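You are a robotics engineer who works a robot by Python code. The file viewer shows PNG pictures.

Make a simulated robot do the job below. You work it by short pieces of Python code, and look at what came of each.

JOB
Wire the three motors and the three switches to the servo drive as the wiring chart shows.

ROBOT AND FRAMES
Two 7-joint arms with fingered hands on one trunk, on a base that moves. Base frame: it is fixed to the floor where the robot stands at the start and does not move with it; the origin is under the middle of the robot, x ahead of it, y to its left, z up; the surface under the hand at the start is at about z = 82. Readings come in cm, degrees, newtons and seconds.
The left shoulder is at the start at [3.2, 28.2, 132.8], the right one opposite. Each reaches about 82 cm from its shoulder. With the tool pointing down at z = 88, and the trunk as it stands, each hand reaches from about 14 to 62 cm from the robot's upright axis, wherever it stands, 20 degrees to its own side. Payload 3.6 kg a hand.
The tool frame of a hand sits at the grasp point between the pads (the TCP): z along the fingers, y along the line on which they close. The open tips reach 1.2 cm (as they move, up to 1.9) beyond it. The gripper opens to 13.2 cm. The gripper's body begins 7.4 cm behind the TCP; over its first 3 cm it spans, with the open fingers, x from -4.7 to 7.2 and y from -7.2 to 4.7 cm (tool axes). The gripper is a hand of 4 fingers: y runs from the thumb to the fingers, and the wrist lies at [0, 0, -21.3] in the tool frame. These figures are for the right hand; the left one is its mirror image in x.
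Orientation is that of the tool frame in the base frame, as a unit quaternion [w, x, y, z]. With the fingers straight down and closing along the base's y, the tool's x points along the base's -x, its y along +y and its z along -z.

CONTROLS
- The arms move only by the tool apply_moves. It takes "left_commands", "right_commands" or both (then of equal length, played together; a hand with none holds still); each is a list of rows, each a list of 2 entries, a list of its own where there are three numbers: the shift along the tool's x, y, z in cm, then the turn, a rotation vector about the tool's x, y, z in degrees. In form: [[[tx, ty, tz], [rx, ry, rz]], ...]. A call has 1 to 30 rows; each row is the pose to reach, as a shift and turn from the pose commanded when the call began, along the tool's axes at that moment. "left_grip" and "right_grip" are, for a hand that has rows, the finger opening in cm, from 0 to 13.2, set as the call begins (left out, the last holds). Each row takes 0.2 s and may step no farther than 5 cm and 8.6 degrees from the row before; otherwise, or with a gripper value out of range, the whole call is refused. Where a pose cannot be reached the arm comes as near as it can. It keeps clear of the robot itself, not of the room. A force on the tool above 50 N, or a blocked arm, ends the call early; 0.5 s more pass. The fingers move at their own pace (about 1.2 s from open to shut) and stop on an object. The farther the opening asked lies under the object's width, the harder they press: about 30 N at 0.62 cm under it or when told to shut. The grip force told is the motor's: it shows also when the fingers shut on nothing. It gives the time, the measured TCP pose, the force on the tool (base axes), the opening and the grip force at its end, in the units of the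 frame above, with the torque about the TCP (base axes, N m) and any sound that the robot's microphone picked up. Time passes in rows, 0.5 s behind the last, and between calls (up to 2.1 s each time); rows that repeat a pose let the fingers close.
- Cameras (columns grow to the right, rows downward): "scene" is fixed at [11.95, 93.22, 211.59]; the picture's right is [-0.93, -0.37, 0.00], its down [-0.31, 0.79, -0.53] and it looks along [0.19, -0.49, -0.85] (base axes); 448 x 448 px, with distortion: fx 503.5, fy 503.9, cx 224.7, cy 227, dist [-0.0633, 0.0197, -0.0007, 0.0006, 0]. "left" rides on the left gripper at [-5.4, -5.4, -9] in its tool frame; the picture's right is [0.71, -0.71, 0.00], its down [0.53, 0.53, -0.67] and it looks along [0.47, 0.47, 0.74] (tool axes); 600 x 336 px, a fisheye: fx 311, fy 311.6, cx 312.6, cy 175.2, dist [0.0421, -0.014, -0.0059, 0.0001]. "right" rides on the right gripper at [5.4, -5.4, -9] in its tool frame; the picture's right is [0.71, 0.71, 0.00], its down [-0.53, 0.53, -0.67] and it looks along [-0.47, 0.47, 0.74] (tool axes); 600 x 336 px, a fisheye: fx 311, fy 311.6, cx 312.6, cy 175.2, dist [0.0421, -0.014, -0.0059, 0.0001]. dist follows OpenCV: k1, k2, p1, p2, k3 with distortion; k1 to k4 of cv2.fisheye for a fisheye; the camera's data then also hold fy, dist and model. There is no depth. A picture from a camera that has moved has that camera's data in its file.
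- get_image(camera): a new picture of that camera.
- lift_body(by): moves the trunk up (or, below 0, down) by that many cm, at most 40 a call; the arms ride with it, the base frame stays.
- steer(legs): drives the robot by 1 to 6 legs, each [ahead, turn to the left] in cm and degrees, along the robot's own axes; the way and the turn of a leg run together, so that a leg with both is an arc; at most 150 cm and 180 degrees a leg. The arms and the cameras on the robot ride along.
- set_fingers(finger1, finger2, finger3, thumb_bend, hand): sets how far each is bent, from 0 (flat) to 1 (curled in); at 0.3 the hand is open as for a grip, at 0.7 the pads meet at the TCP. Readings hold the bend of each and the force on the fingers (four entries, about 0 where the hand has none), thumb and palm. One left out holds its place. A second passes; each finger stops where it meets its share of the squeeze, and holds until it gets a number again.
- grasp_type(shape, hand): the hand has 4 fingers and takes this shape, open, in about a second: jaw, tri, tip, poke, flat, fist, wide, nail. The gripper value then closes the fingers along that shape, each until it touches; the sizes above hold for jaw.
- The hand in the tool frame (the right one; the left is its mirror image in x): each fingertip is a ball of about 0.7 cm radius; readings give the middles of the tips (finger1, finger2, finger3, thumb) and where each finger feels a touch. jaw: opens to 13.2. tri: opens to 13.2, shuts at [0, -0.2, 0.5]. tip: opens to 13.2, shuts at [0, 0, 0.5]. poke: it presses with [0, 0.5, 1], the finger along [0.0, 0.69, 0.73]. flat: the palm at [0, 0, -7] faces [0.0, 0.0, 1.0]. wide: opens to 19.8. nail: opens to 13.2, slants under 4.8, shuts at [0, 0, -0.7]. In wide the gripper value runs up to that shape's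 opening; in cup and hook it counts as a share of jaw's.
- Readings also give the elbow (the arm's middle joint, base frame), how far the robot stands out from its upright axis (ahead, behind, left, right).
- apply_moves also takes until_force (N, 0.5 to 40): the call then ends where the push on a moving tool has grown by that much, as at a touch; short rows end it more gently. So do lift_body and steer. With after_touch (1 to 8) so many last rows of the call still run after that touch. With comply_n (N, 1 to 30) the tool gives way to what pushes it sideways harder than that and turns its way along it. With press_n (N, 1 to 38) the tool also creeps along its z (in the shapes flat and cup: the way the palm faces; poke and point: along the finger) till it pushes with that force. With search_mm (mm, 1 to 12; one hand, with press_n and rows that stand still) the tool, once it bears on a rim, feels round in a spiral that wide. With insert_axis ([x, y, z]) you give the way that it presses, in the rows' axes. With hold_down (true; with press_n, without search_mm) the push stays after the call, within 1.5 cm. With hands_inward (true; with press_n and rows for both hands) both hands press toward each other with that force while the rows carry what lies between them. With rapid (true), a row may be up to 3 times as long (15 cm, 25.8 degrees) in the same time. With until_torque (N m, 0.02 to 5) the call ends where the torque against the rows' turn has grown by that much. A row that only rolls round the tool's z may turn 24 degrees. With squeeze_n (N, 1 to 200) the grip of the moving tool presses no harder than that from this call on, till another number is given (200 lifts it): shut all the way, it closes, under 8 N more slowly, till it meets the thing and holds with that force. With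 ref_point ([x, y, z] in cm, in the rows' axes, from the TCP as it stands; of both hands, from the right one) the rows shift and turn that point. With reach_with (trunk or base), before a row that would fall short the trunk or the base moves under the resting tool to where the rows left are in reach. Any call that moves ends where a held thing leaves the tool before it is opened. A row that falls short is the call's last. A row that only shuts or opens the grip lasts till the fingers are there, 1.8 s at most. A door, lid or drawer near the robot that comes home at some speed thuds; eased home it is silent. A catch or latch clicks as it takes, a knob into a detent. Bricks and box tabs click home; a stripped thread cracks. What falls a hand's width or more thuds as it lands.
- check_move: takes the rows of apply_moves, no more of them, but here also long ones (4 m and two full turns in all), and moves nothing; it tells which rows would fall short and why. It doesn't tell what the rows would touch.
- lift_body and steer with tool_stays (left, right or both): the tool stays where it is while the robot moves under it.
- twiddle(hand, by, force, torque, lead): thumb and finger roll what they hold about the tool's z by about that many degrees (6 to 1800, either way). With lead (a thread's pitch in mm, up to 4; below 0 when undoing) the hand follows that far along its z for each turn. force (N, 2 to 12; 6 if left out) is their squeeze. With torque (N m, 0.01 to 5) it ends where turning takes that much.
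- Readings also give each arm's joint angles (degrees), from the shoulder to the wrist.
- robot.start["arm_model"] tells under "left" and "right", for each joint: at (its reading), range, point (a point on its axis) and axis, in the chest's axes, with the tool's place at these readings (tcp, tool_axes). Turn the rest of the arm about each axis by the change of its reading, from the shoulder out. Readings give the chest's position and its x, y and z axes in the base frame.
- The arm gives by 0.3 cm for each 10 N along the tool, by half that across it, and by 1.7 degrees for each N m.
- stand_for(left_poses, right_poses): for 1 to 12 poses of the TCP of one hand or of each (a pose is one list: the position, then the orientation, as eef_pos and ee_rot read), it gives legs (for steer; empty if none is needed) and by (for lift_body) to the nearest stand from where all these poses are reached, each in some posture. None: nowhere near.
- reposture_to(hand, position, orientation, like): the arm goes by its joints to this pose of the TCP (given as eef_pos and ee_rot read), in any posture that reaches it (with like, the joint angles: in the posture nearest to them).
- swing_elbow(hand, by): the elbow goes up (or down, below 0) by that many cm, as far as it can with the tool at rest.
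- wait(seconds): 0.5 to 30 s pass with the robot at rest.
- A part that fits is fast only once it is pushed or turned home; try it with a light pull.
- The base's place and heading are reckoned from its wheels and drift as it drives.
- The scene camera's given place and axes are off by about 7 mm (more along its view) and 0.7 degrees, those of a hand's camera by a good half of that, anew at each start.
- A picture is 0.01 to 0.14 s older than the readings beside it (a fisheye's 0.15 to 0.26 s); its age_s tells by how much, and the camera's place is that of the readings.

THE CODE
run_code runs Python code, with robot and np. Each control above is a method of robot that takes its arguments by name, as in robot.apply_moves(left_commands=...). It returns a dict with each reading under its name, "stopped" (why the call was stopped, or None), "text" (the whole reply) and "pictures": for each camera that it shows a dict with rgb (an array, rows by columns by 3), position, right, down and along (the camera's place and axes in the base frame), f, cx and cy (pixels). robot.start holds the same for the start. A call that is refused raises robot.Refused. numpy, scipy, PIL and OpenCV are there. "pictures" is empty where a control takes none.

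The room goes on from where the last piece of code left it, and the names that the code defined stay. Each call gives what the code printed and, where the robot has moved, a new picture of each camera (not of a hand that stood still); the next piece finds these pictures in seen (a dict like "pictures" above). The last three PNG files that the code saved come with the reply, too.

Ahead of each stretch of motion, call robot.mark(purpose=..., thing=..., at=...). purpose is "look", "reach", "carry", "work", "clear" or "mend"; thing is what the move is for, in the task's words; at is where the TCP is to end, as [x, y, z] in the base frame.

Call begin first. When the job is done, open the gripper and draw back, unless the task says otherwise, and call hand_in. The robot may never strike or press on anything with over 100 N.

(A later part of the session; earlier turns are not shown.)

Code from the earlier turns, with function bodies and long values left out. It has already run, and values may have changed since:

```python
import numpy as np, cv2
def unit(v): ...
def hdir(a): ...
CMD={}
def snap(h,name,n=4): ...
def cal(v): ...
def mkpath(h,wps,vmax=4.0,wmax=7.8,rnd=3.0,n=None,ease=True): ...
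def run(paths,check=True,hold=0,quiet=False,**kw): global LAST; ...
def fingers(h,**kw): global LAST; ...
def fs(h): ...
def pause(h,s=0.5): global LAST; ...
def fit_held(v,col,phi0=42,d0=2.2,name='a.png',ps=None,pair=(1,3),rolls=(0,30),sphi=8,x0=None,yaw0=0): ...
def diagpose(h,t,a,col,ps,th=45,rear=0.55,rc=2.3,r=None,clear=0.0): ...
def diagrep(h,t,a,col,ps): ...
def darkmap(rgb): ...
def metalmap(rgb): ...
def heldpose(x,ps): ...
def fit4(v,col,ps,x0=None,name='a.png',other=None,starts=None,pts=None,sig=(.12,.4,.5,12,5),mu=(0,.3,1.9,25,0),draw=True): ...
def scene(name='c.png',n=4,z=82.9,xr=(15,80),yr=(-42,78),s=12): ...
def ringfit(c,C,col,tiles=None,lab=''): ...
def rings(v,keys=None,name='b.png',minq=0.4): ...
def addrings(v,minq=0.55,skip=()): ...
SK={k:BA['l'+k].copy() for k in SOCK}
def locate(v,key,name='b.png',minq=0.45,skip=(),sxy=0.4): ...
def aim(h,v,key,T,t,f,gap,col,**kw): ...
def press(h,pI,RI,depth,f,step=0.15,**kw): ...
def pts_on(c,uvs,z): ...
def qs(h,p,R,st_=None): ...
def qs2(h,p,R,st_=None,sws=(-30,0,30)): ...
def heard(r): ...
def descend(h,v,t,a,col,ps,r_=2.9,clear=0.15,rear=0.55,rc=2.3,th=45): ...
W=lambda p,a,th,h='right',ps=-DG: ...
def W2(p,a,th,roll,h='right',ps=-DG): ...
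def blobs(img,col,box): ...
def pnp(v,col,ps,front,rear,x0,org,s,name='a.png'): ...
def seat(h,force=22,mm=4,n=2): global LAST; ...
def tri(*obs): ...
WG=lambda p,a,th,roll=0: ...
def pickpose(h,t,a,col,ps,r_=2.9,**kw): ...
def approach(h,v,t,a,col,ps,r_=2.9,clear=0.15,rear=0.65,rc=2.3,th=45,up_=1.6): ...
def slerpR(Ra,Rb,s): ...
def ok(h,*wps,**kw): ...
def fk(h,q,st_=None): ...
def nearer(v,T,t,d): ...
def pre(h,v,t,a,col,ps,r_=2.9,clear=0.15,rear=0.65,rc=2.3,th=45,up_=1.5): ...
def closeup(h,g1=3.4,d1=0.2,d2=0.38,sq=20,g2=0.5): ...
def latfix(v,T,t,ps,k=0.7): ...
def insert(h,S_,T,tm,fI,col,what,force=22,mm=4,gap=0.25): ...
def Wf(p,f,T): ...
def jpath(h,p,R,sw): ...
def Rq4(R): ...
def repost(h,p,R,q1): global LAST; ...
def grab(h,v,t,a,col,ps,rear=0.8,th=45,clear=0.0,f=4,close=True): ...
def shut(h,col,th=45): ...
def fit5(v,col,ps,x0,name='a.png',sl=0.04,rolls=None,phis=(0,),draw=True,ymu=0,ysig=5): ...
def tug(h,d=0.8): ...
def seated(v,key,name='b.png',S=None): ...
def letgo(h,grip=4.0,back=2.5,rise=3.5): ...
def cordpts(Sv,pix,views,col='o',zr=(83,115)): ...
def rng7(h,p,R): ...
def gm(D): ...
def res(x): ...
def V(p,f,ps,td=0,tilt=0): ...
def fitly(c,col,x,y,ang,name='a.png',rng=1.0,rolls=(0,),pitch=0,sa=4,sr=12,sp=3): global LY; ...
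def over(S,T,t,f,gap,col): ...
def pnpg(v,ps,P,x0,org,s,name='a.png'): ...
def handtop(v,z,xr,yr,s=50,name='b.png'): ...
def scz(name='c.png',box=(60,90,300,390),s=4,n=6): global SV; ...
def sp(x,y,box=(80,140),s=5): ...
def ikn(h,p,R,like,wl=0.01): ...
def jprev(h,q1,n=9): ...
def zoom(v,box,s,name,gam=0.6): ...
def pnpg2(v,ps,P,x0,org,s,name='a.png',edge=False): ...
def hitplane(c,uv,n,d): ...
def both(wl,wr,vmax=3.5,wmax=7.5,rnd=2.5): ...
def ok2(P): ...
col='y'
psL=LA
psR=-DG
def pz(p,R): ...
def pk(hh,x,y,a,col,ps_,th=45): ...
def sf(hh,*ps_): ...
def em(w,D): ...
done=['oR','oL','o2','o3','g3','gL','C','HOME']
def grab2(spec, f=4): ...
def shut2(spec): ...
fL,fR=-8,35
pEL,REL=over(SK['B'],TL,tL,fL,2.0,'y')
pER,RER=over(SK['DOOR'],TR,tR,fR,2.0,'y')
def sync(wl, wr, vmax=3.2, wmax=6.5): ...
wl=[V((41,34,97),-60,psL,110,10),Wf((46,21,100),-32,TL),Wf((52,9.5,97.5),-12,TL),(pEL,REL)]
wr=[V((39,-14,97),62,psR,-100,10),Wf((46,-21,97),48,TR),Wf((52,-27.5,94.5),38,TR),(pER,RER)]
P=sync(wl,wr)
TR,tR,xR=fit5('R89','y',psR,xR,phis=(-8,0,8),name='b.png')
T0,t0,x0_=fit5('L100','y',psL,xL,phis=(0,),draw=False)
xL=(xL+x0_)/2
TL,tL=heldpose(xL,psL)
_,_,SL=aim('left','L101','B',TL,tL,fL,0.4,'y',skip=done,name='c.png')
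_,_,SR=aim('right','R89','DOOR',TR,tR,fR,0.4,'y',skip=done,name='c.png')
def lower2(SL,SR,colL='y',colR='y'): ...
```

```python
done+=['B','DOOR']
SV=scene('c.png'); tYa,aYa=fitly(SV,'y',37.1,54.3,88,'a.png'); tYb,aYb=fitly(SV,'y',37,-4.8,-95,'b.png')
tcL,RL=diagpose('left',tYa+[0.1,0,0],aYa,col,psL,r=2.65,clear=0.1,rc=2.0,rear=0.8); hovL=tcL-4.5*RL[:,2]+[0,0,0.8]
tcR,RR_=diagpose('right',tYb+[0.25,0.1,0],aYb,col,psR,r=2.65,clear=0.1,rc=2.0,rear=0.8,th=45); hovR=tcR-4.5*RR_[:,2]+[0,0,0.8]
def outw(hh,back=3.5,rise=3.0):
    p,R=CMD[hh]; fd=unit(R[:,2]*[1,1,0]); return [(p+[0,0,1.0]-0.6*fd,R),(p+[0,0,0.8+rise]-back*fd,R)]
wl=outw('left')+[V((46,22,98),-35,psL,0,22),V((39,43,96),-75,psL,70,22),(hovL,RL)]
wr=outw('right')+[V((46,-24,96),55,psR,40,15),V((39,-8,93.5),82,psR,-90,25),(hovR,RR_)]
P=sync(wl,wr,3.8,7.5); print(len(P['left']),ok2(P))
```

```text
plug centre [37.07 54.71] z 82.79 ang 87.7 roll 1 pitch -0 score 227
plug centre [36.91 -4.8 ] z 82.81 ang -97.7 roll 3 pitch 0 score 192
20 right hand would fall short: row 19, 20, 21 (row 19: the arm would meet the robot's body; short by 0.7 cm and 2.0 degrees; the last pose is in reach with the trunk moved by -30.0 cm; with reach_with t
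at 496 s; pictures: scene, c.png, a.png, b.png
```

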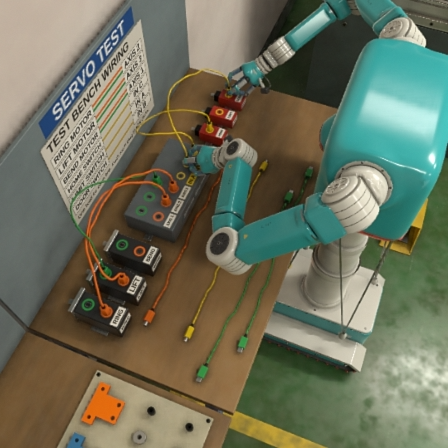

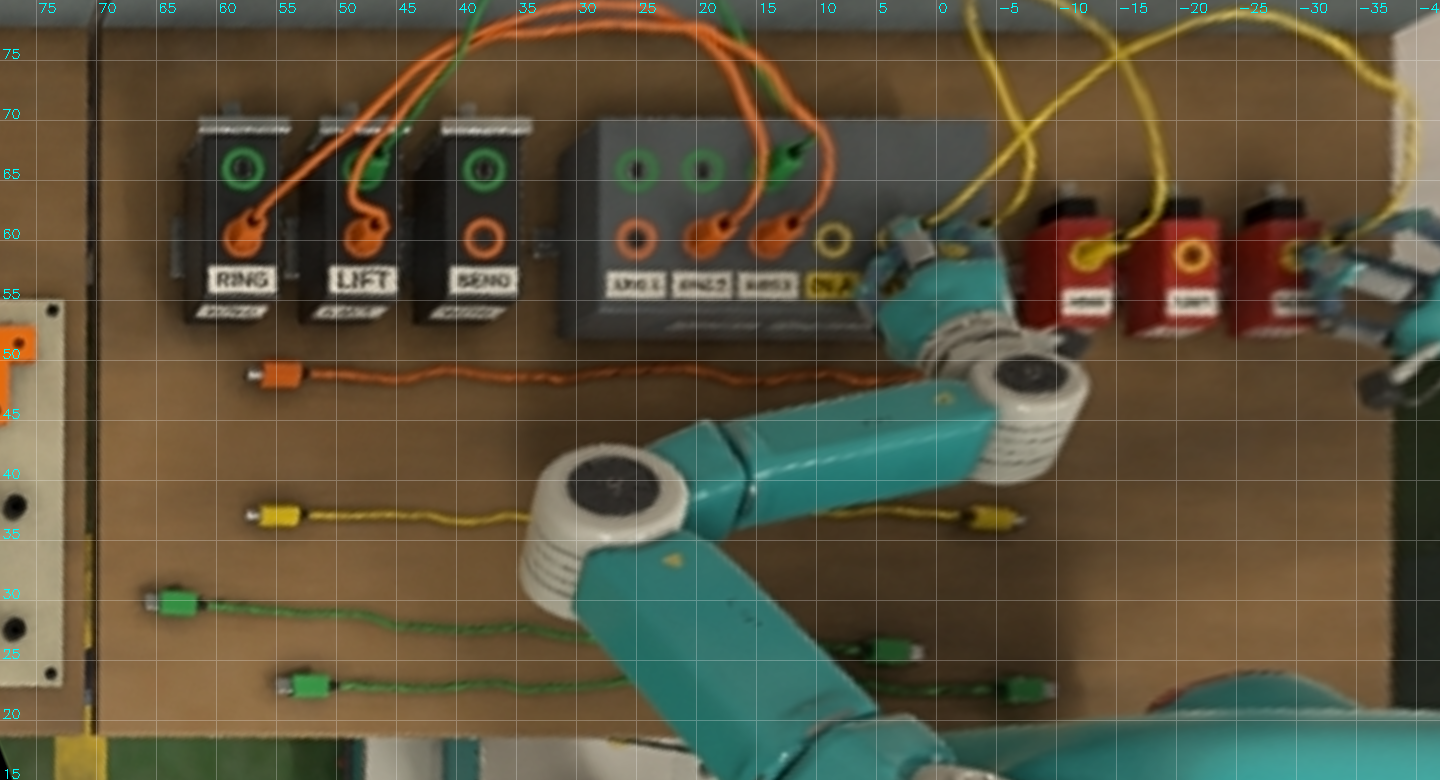

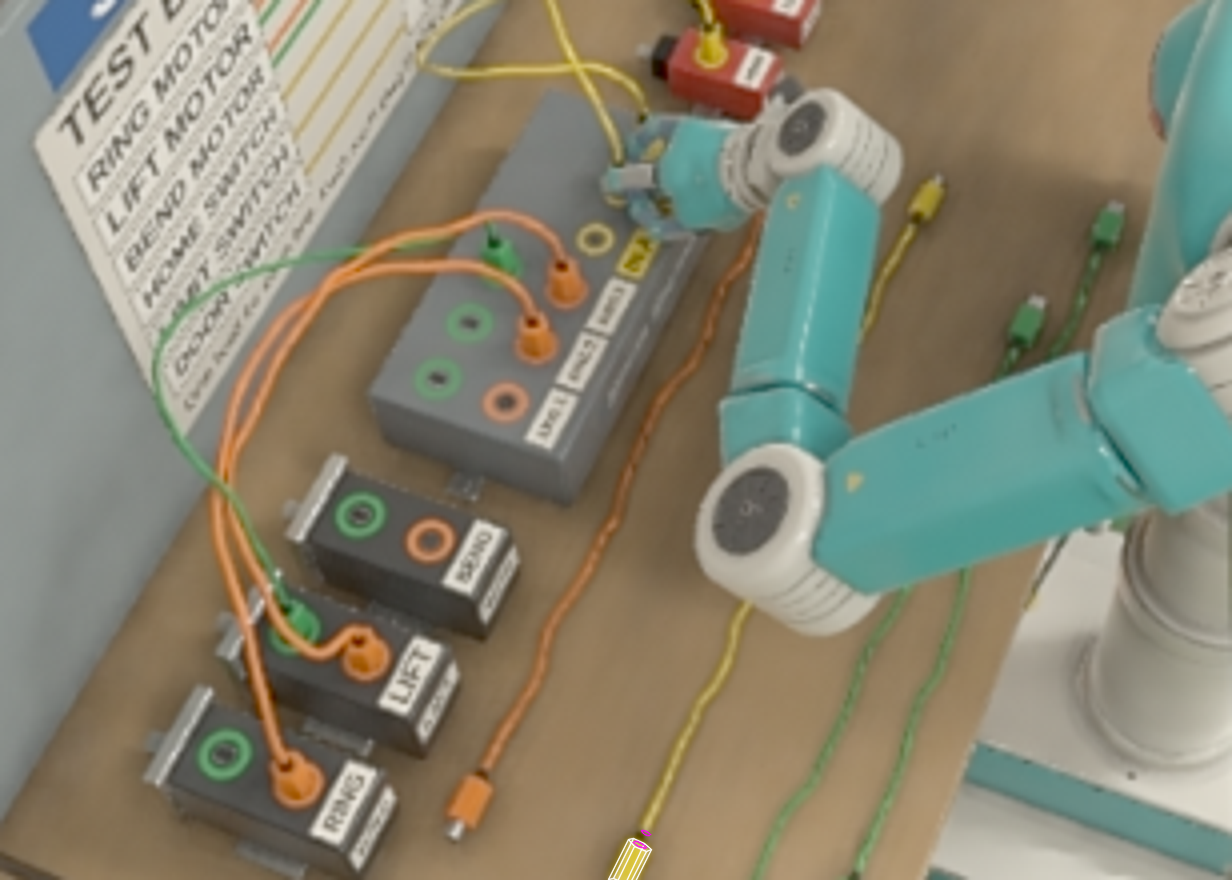

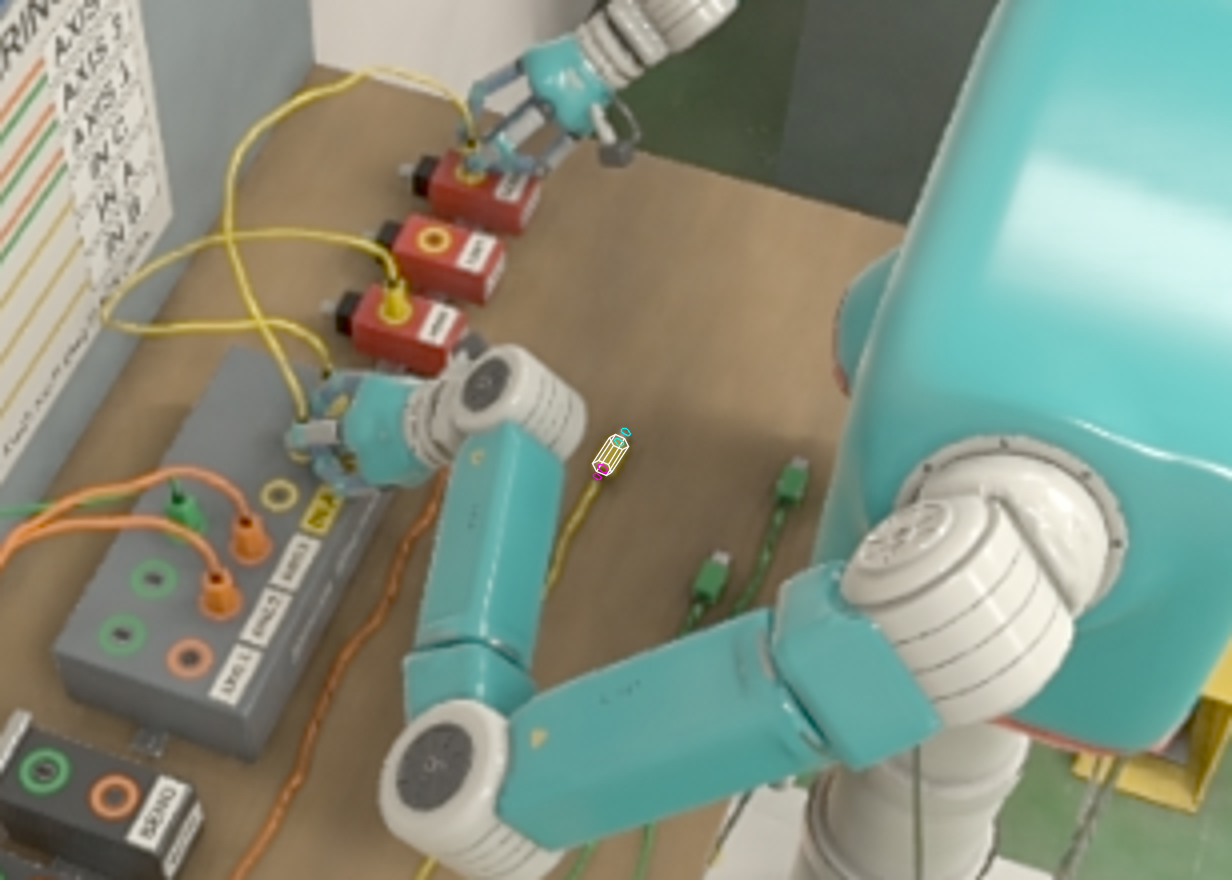

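```python
tcR,RR_=diagpose('right',tYb+[0.25,0.1,0],aYb+2,col,psR,r=2.65,clear=0.1,rc=2.0,rear=0.8,th=47); hovR=tcR-1.2*RR_[:,2]+[0,0,2.8]
wr=outw('right')+[V((46,-24,96),55,psR,40,15),V((39.5,-9,93),80,psR,-95,25),(hovR,RR_)]
P=sync(wl,wr,3.8,7.5); print(len(P['left']),ok2(P))
P2=sync(wl+[(tcL,RL)],wr+[(tcR,RR_)],3.8,7.5); print(ok2(P2))
```

```text
20 every row is in reach
every row is in reach
at 499 s; pictures: scene
```

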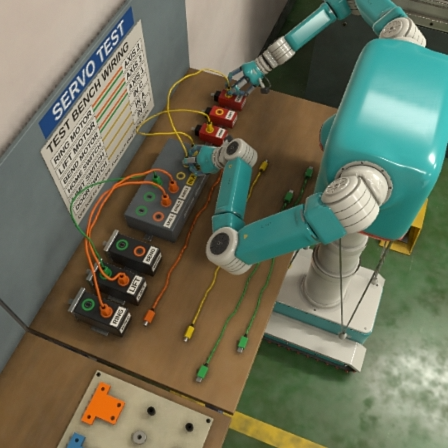

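```python
robot.mark(purpose='clear',thing='yellow plugs in IN B and DOOR',at=outw('left')[-1][0].round(1).tolist())
r=run({k:[(CMD[k][0]+[0,0,0.12],CMD[k][1]),(CMD[k][0]+[0,0,0.4],CMD[k][1])] for k in CMD},left_grip=3.1,right_grip=3.1,quiet=True); fs('left'); fs('right')
wl=outw('left')+wl[2:]; wr=outw('right')+wr[2:]; P=sync(wl,wr,3.8,7.5)
Pa={k:P[k][:4] for k in P}; Pb={k:P[k][4:] for k in P}
robot.mark(purpose='reach',thing='both plugs of the yellow lead for LIMIT and IN A',at=tcL.round(1).tolist())
r=run(P,left_grip=3.8,right_grip=3.8,hold=1)
snap('left','L103'); snap('right','R91')
tYa,aYa=fitly(cal('L103'),'y',37.1,54.7,88,'a.png'); tYb,aYb=fitly(cal('R91'),'y',37.1,-4.7,-97,'b.png')
```

```text
t 501.4 bend [0.6, 0.6, 0.62, 0.61] ff [0.0, 0.0, 1.0, 0.0, 2.4, 0.1] tips [[-2.32, 0.03, 0.51], [0.05, 2.45, 0.51], [2.0, -0.07, 0.49], [-0.01, -1.93, 0.52]] touch [None, None, [2.52, -0.39, 0.94], [0.4, -2.0, 1.21]] F [-0.4, 1.0, 3.0]
t 501.4 bend [0.6, 0.66, 0.73, 0.63] ff [0.8, 0.1, 0.0, 0.1, 0.1, 0.1] tips [[2.28, -0.01, 0.5], [0.04, 1.63, 0.2], [-0.58, 0.02, -0.31], [-0.05, -1.14, -0.02]] touch [[1.92, 0.43, 0.61], None, None, None] F [-0.7, 0.6, -0.9]
left at [37.04 51.45 88.47] err [ 0.01  0.11 -0.05] ang 0.08 F [0.7, -0.1, -0.2] elbow [21.27, 56.6, 117.42] q [39.5, 77.8, -73.5, 122.6, 39.8, -102.9, 15.2]
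right at [37.31 -3.54 88.16] err [ 0.09  0.03 -0.03] ang 0.16 F [0.0, 0.3, -0.6] elbow [36.6, -14.56, 113.85] q [79.4, -6.4, -95.1, 66.9, 85.9, -114.9, 52.1]
plug centre [37.   54.13] z 82.84 ang 89.5 roll 8 pitch -1 score 201
plug centre [37.26 -4.59] z 82.83 ang -98.2 roll -7 pitch 0 score 8
at 508 s; pictures: scene, right, left, a.png, b.png
```

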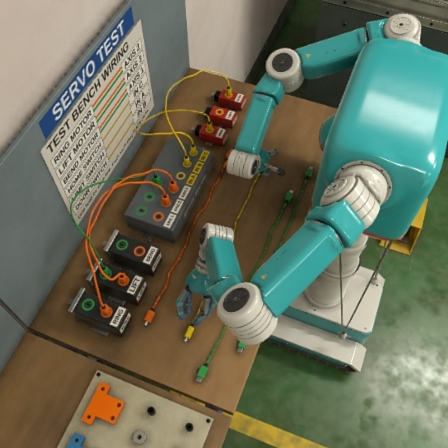

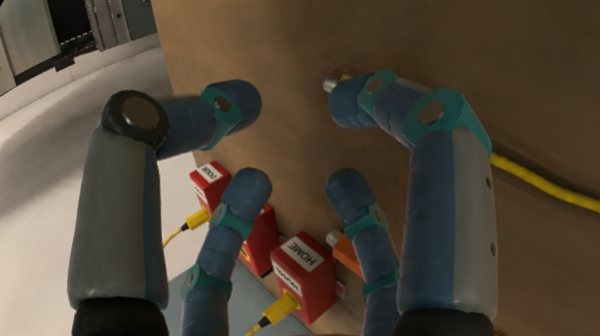

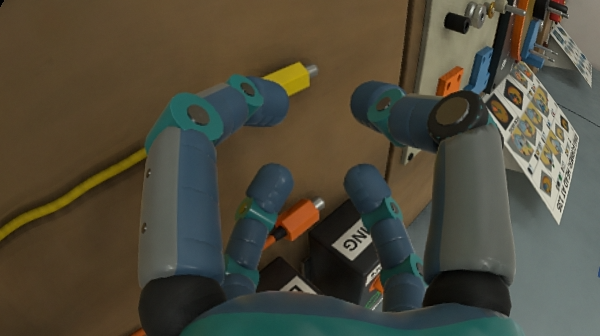

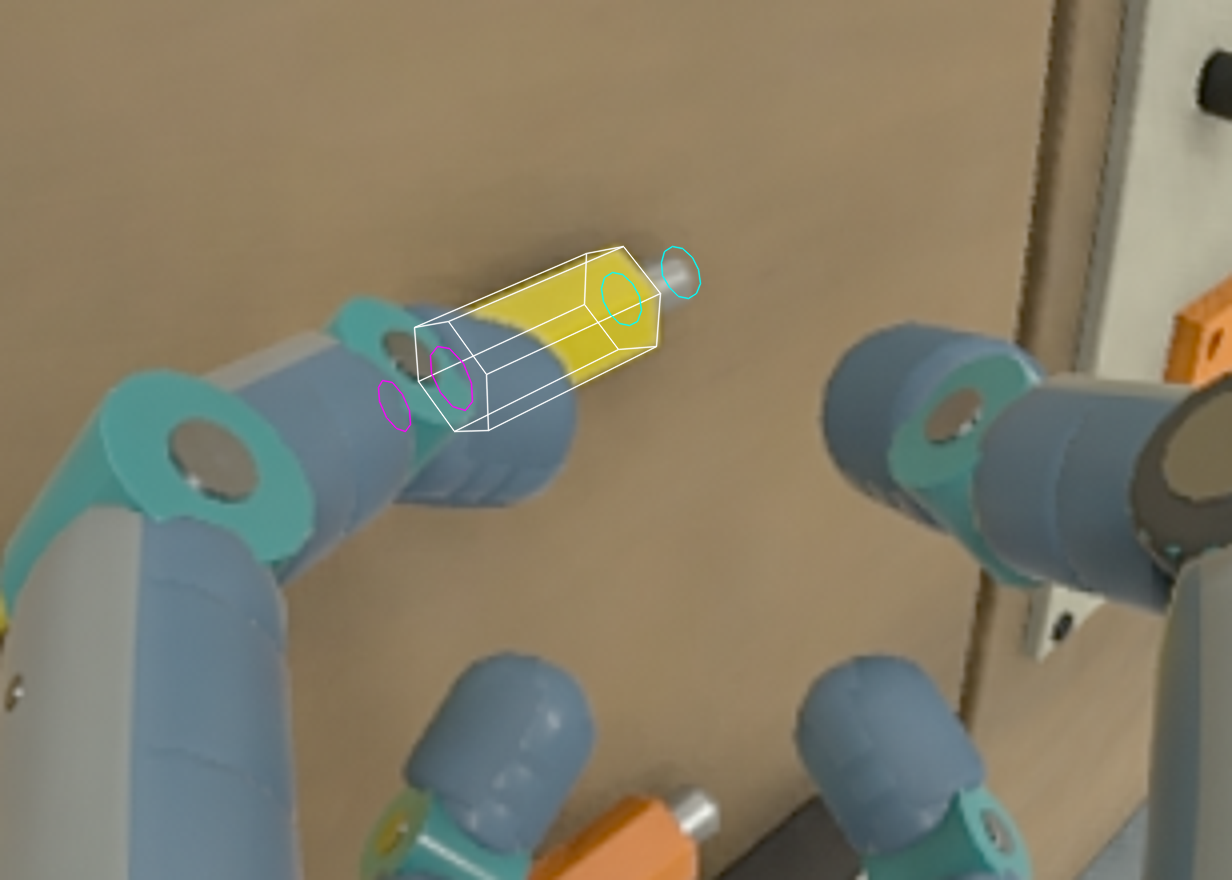

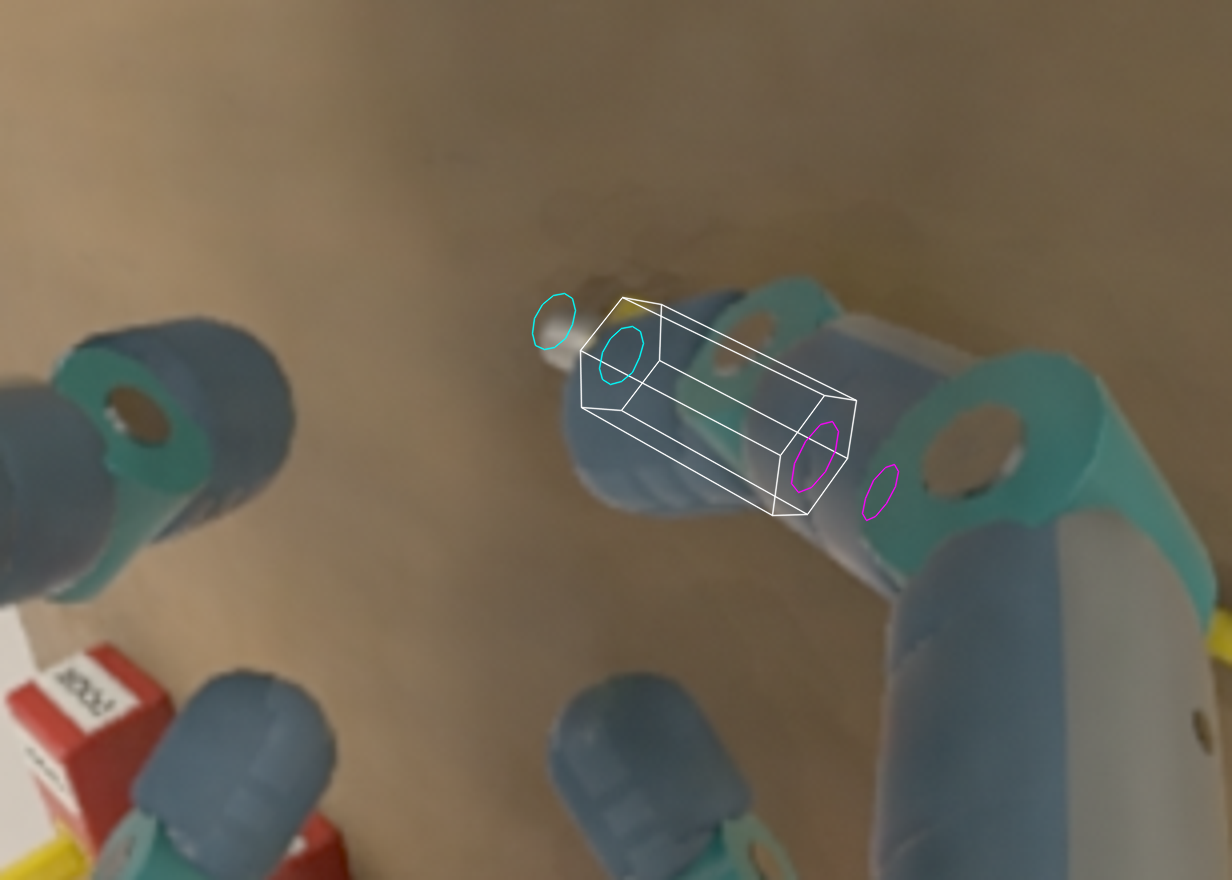

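```python
tYb=np.array([37.4,-4.7,82.8])+1.5*hdir(-97.5)
grab2({'left':('L103',tYa+[0,0.15,0],aYa,'y',psL,45,np.zeros(3)),'right':('R91',tYb,-97,'y',psR,46,np.zeros(3))})
```

```text
left tips z [82.73 82.76 85.23 85.32] F [0.7, -0.7, 0.0] None
plug centre [37.15 54.26] z 82.79 ang 89.5 roll -0 pitch -0 score 383
rear tips from rear end 0.59, plug left of middle by -0.10, heading off 0.1
right tips z [82.72 82.75 85.35 85.3 ] F [0.0, -0.7, 1.8] None
plug centre [37.14 -4.43] z 82.79 ang -95.1 roll -0 pitch 0 score 327
rear tips from rear end 0.89, plug left of middle by -0.22, heading off 1.9
at 510 s; pictures: scene, right, left, a.png, b.png
```

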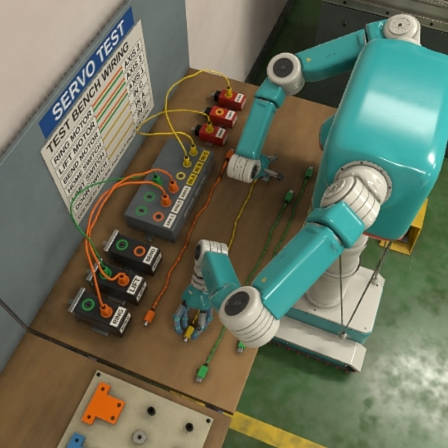

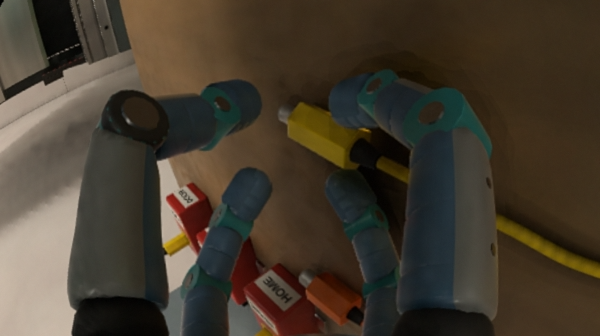

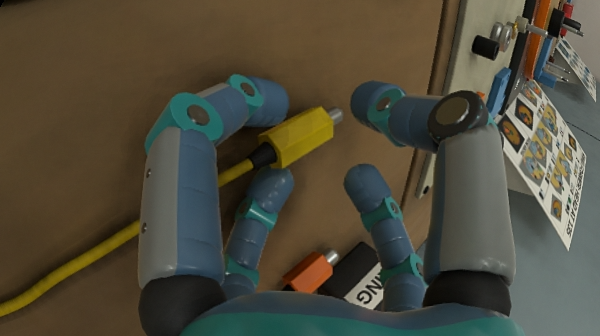

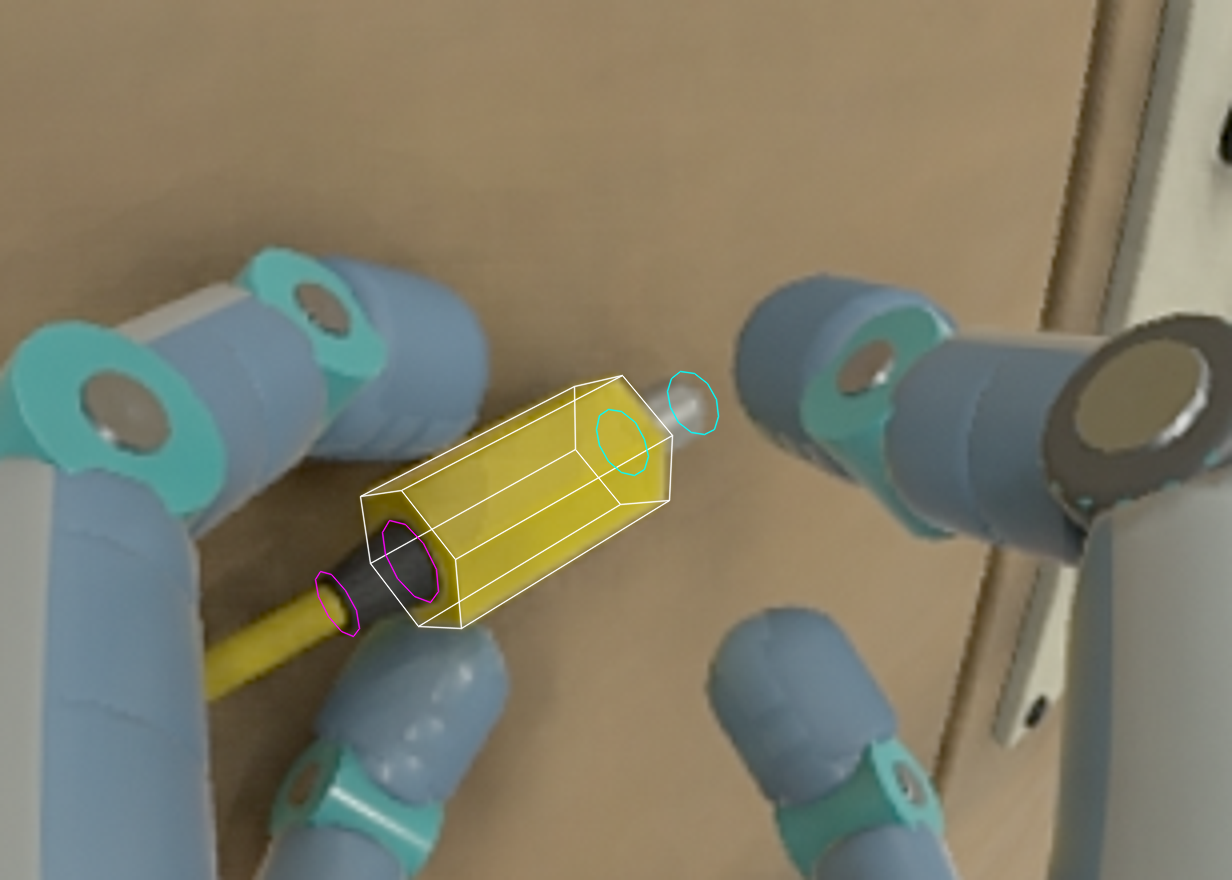

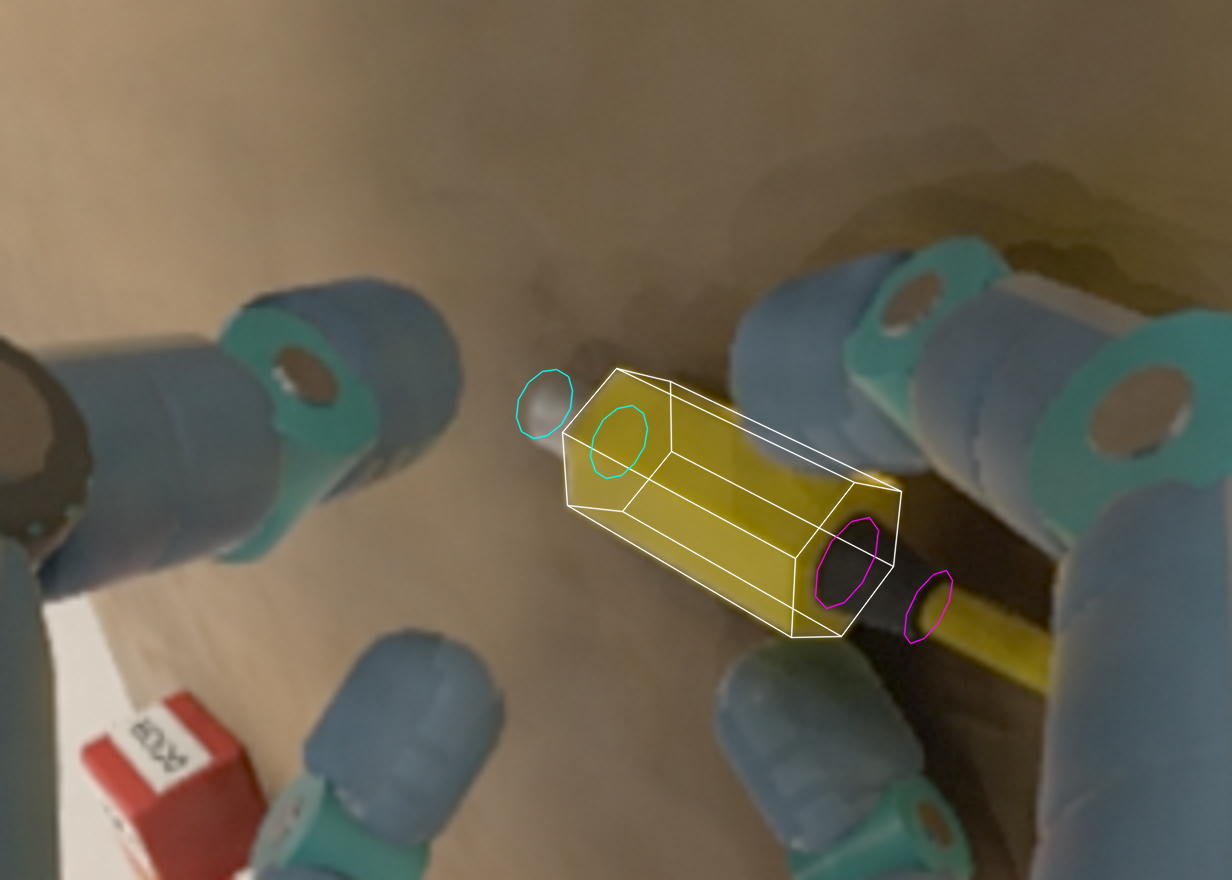

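```python
shut2({'left':('y',45,0.0),'right':('y',46,-0.2)})
robot.mark(purpose='carry',thing='yellow lead to LIMIT and IN A',at=[56.5,12.7,94])
pl,Rl=CMD['left']; pr,Rr=CMD['right']
r=run(both([(pl+[0.5,-2.5,5],Rl)],[(pr+[0.8,-0.6,5],Rr)],vmax=1.8)); fs('left'); fs('right')
snap('left','L104',3); snap('right','R92',3)
TL,tL,xL=fit5('L104','y',psL,[0,0.9,1.8,3.8,0,0],phis=(-8,0,8),name='a.png'); TR,tR,xR=fit5('R92','y',psR,[0,0.9,1.8,3.8,0,0],phis=(-8,0,8),name='b.png')
```

```text
t 510.6 bend [0.66, 0.66, 0.76, 0.64] ff [18.0, 17.8, 0.1, 0.1, 0.1, 0.0] tips [[-1.57, 0.01, 0.24], [0.02, 1.51, 0.23], [0.15, -0.02, -0.49], [-0.05, -0.92, -0.09]] touch [[-1.33, 0.37, 0.77], [-0.42, 1.37, 0.81], None, None] F [-0.3, -0.2, 0.4]
t 510.6 bend [0.62, 0.62, 0.65, 0.62] ff [1.0, 1.3, 0.0, 0.0, 0.0, 0.0] tips [[2.08, 0.0, 0.49], [0.02, 1.95, 0.5], [-1.56, -0.01, 0.4], [-0.01, -1.82, 0.47]] touch [[1.76, 0.41, 0.51], [0.43, 1.61, 0.43], None, None] F [0.3, 0.7, 0.6]
t 513.0 bend [0.65, 0.66, 0.71, 0.68] ff [12.2, 12.3, 0.0, 0.1, 0.0, 0.0] tips [[-1.58, -0.02, 0.37], [0.02, 1.51, 0.23], [0.76, 0.01, 0.19], [0.04, -0.41, 0.16]] touch [[-1.49, 0.45, 0.59], [-0.41, 1.43, 0.54], None, None] F [0.3, -0.9, 0.3]
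t 513.0 bend [0.62, 0.69, 0.75, 0.65] ff [23.1, 22.2, 0.0, 0.0, 0.0, 0.0] tips [[2.08, 0.0, 0.49], [0.02, 1.19, 0.14], [-0.17, -0.05, -0.3], [-0.01, -0.78, -0.02]] touch [[1.69, 0.14, 0.6], [0.33, 0.87, 0.52], None, None] F [-0.2, 1.0, 0.2]
left at [37.62 51.49 89.32] err [0.08 0.07 0.12] ang 0.00 F [0.4, -0.5, 0.3] elbow [21.96, 56.96, 117.66] q [40.1, 77.3, -72.3, 121.4, 41.7, -103.9, 15.0]
right at [38.17 -4.93 89.19] err [-0.07 -0.08 -0.03] ang 0.23 F [-0.6, 0.5, 0.0] elbow [38.07, -14.88, 118.63] q [88.3, -3.7, -103.6, 70.8, 97.9, -105.4, 52.8]
t 515.5 bend [0.66, 0.66, 0.71, 0.68] ff [20.2, 21.6, 0.0, 0.1, 0.1, 0.1] tips [[-1.58, -0.02, 0.37], [-0.06, 1.56, 0.43], [0.76, 0.01, 0.19], [0.07, -0.19, 0.03]] touch [[-1.44, 0.43, 0.81], [-0.38, 1.42, 0.81], None, None] F [0.4, -0.5, 0.3]
t 515.5 bend [0.62, 0.69, 0.75, 0.65] ff [23.2, 22.9, 0.0, 0.0, 0.0, 0.1] tips [[2.08, 0.0, 0.49], [0.02, 1.19, 0.14], [-0.17, -0.05, -0.3], [-0.01, -0.78, -0.02]] touch [[1.67, 0.2, 0.48], [0.27, 0.86, 0.5], None, None] F [-0.6, 0.5, 0.0]
held: phi 46.0 yaw 2.0 roll 0 score 99 pinch lat 0.01 norm 0.26 behind front 2.42 tip [ 0.99 -0.85  3.1 ]
held: phi 43.5 yaw 6.7 roll 30 score 153 pinch lat -0.02 norm 0.08 behind front 2.46 tip [-0.39 -1.43  3.01]
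at 519 s; pictures: scene, right, left, a.png, b.png
```

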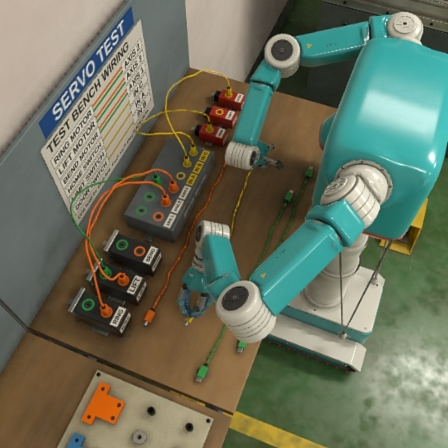

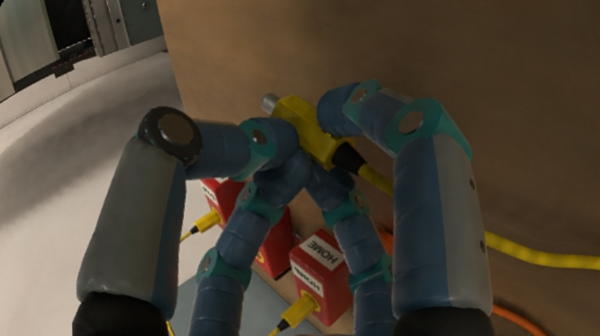

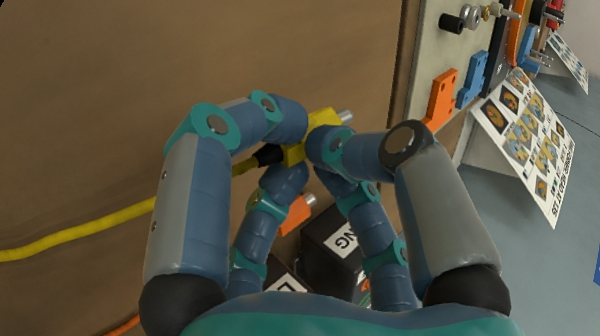

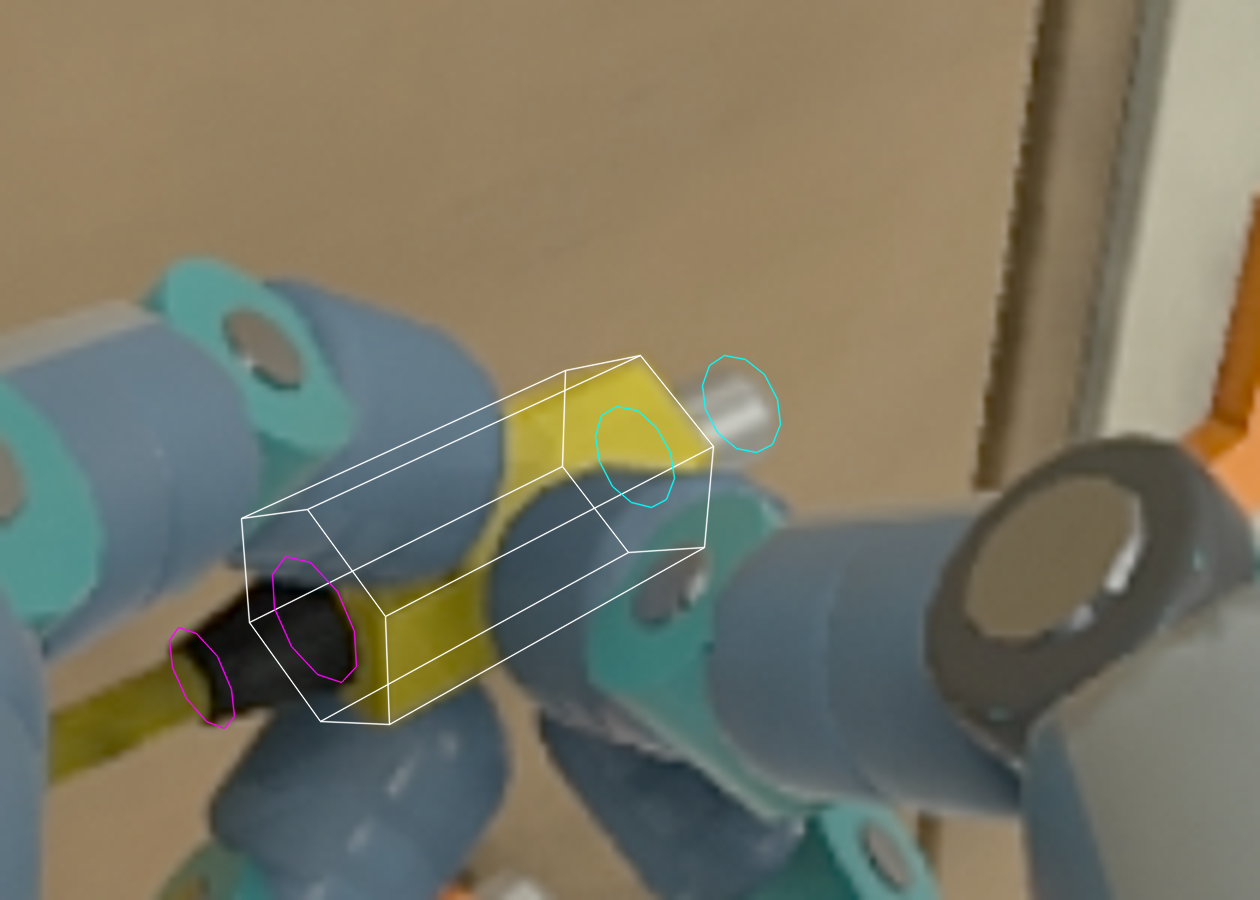

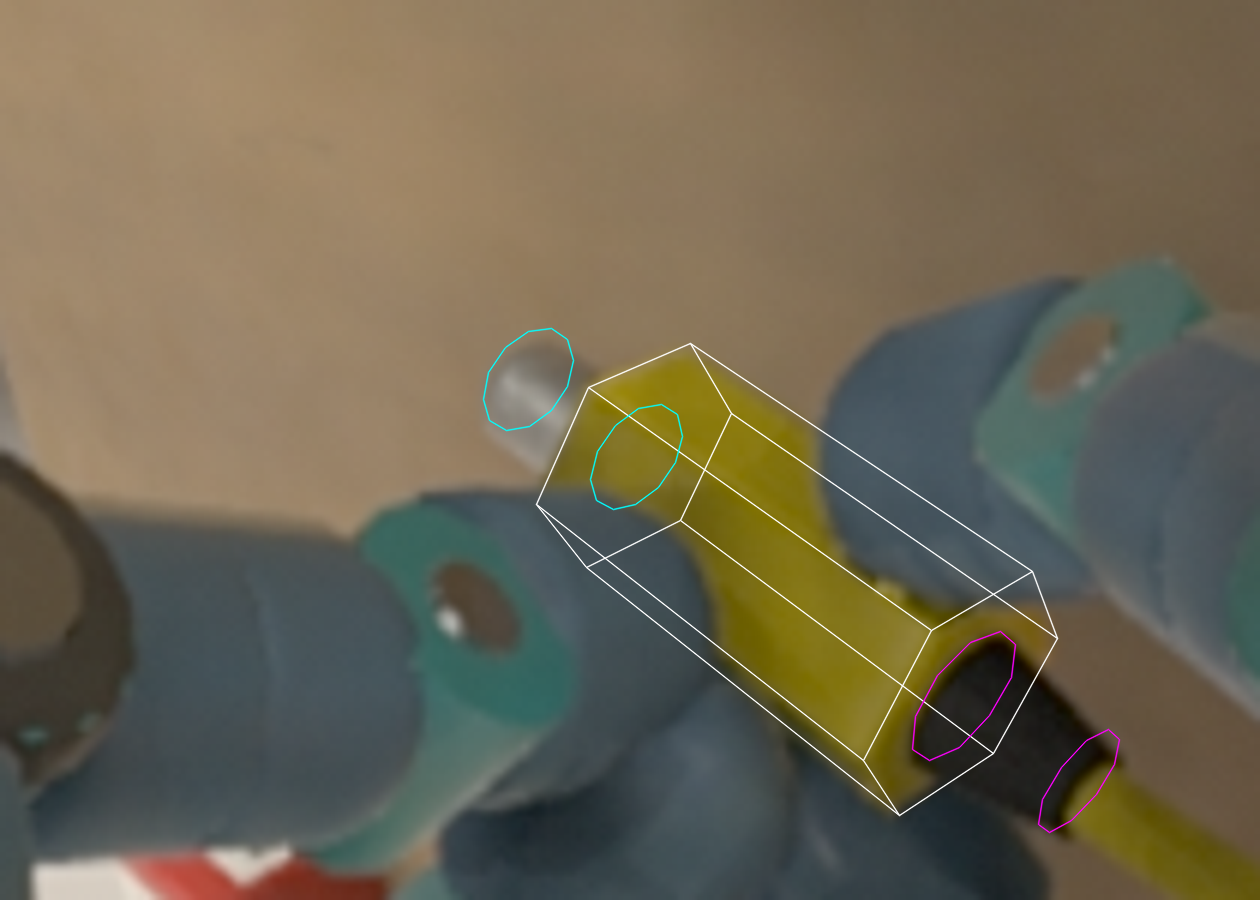

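```python
fL,fR=-3,32
oL_=np.array([0.15,0.35,0]); oR_=np.array([0.2,0.25,0])
pEL,REL=over(SK['A']+oL_,TL,tL,fL,2.0,'y'); pER,RER=over(SK['LIMIT']+oR_,TR,tR,fR,2.0,'y')
wl=[V((41,39,97),-60,psL,110,10),Wf((46,25,99),-30,TL),Wf((51.5,13.5,96.5),-8,TL),(pEL,REL)]
wr=[V((40.5,-9,97),62,psR,-100,10),Wf((46,-15,97),46,TR),Wf((52,-20,94),35,TR),(pER,RER)]
P=sync(wl,wr); print(len(P['left']),ok2(P))
r=run(P,hold=1); fs('left'); fs('right')
snap('left','L105',3); snap('right','R93',3)
TL,tL,xL=fit5('L105','y',psL,xL,phis=(-8,0,8),name='a.png'); TR,tR,xR=fit5('R93','y',psR,xR,phis=(-8,0,8),name='b.png')
_,_,SL=aim('left','L105','A',TL,tL,fL,0.4,'y',skip=done,name='c.png'); _,_,SR=aim('right','R93','LIMIT',TR,tR,fR,0.4,'y',skip=done,name='c.png')
```

```text
26 every row is in reach
left at [56.6  12.86 93.8 ] err [ 0.01 -0.05 -0.22] ang 0.39 F [0.6, -0.6, -0.5] elbow [30.11, 39.23, 101.85] q [39.0, 30.0, -49.9, 113.5, 9.6, -86.9, 110.5]
right at [ 57.23 -19.31  90.92] err [ 0.04  0.01 -0.2 ] ang 0.11 F [-0.5, 0.3, -0.7] elbow [30.93, -49.95, 118.13] q [62.5, 61.3, -85.3, 110.6, 32.3, -35.7, 95.3]
t 527.7 bend [0.66, 0.65, 0.71, 0.68] ff [21.0, 22.3, 0.0, 0.0, 0.0, 0.0] tips [[-1.49, -0.03, 0.35], [-0.06, 1.56, 0.43], [0.76, 0.01, 0.19], [0.07, -0.19, 0.03]] touch [[-1.44, 0.34, 0.91], [-0.26, 1.36, 0.8], None, None] F [0.6, -0.6, -0.5]
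t 527.7 bend [0.62, 0.7, 0.75, 0.65] ff [23.6, 23.7, 0.0, 0.0, 0.0, 0.0] tips [[2.08, 0.0, 0.49], [-0.01, 1.02, 0.2], [-0.17, -0.05, -0.3], [-0.01, -0.78, -0.02]] touch [[1.68, 0.25, 0.5], [0.29, 0.81, 0.53], None, None] F [-0.5, 0.3, -0.7]
held: phi 50.7 yaw 4.2 roll 2 score 80 pinch lat 0.01 norm 0.30 behind front 2.44 tip [ 1.27 -0.89  2.92]
held: phi 42.9 yaw 8.1 roll 32 score 158 pinch lat -0.02 norm 0.09 behind front 2.41 tip [-0.29 -1.51  3.02]
A off [0.04 0.22 0.  ] r 1.303 0.913 q 1.00
o1 off [-0.02  0.23  0.  ] r 1.556 1.009 q 0.49
shift [ 0.07  0.25 -0.05] cost 0.6
tip - socket [-0.21  0.2   1.78] tilt 5.2 [-4.9  1.9]
LIMIT off [0.23 0.18 0.  ] r 1.317 0.897 q 1.00
shift [ 0.25  0.17 -0.02] cost 0.3
tip - socket [-0.07  0.19  1.8 ] tilt 1.4 [-0.4  1.4]
at 532 s; pictures: scene, right, left, a.png, b.png, c.png
```

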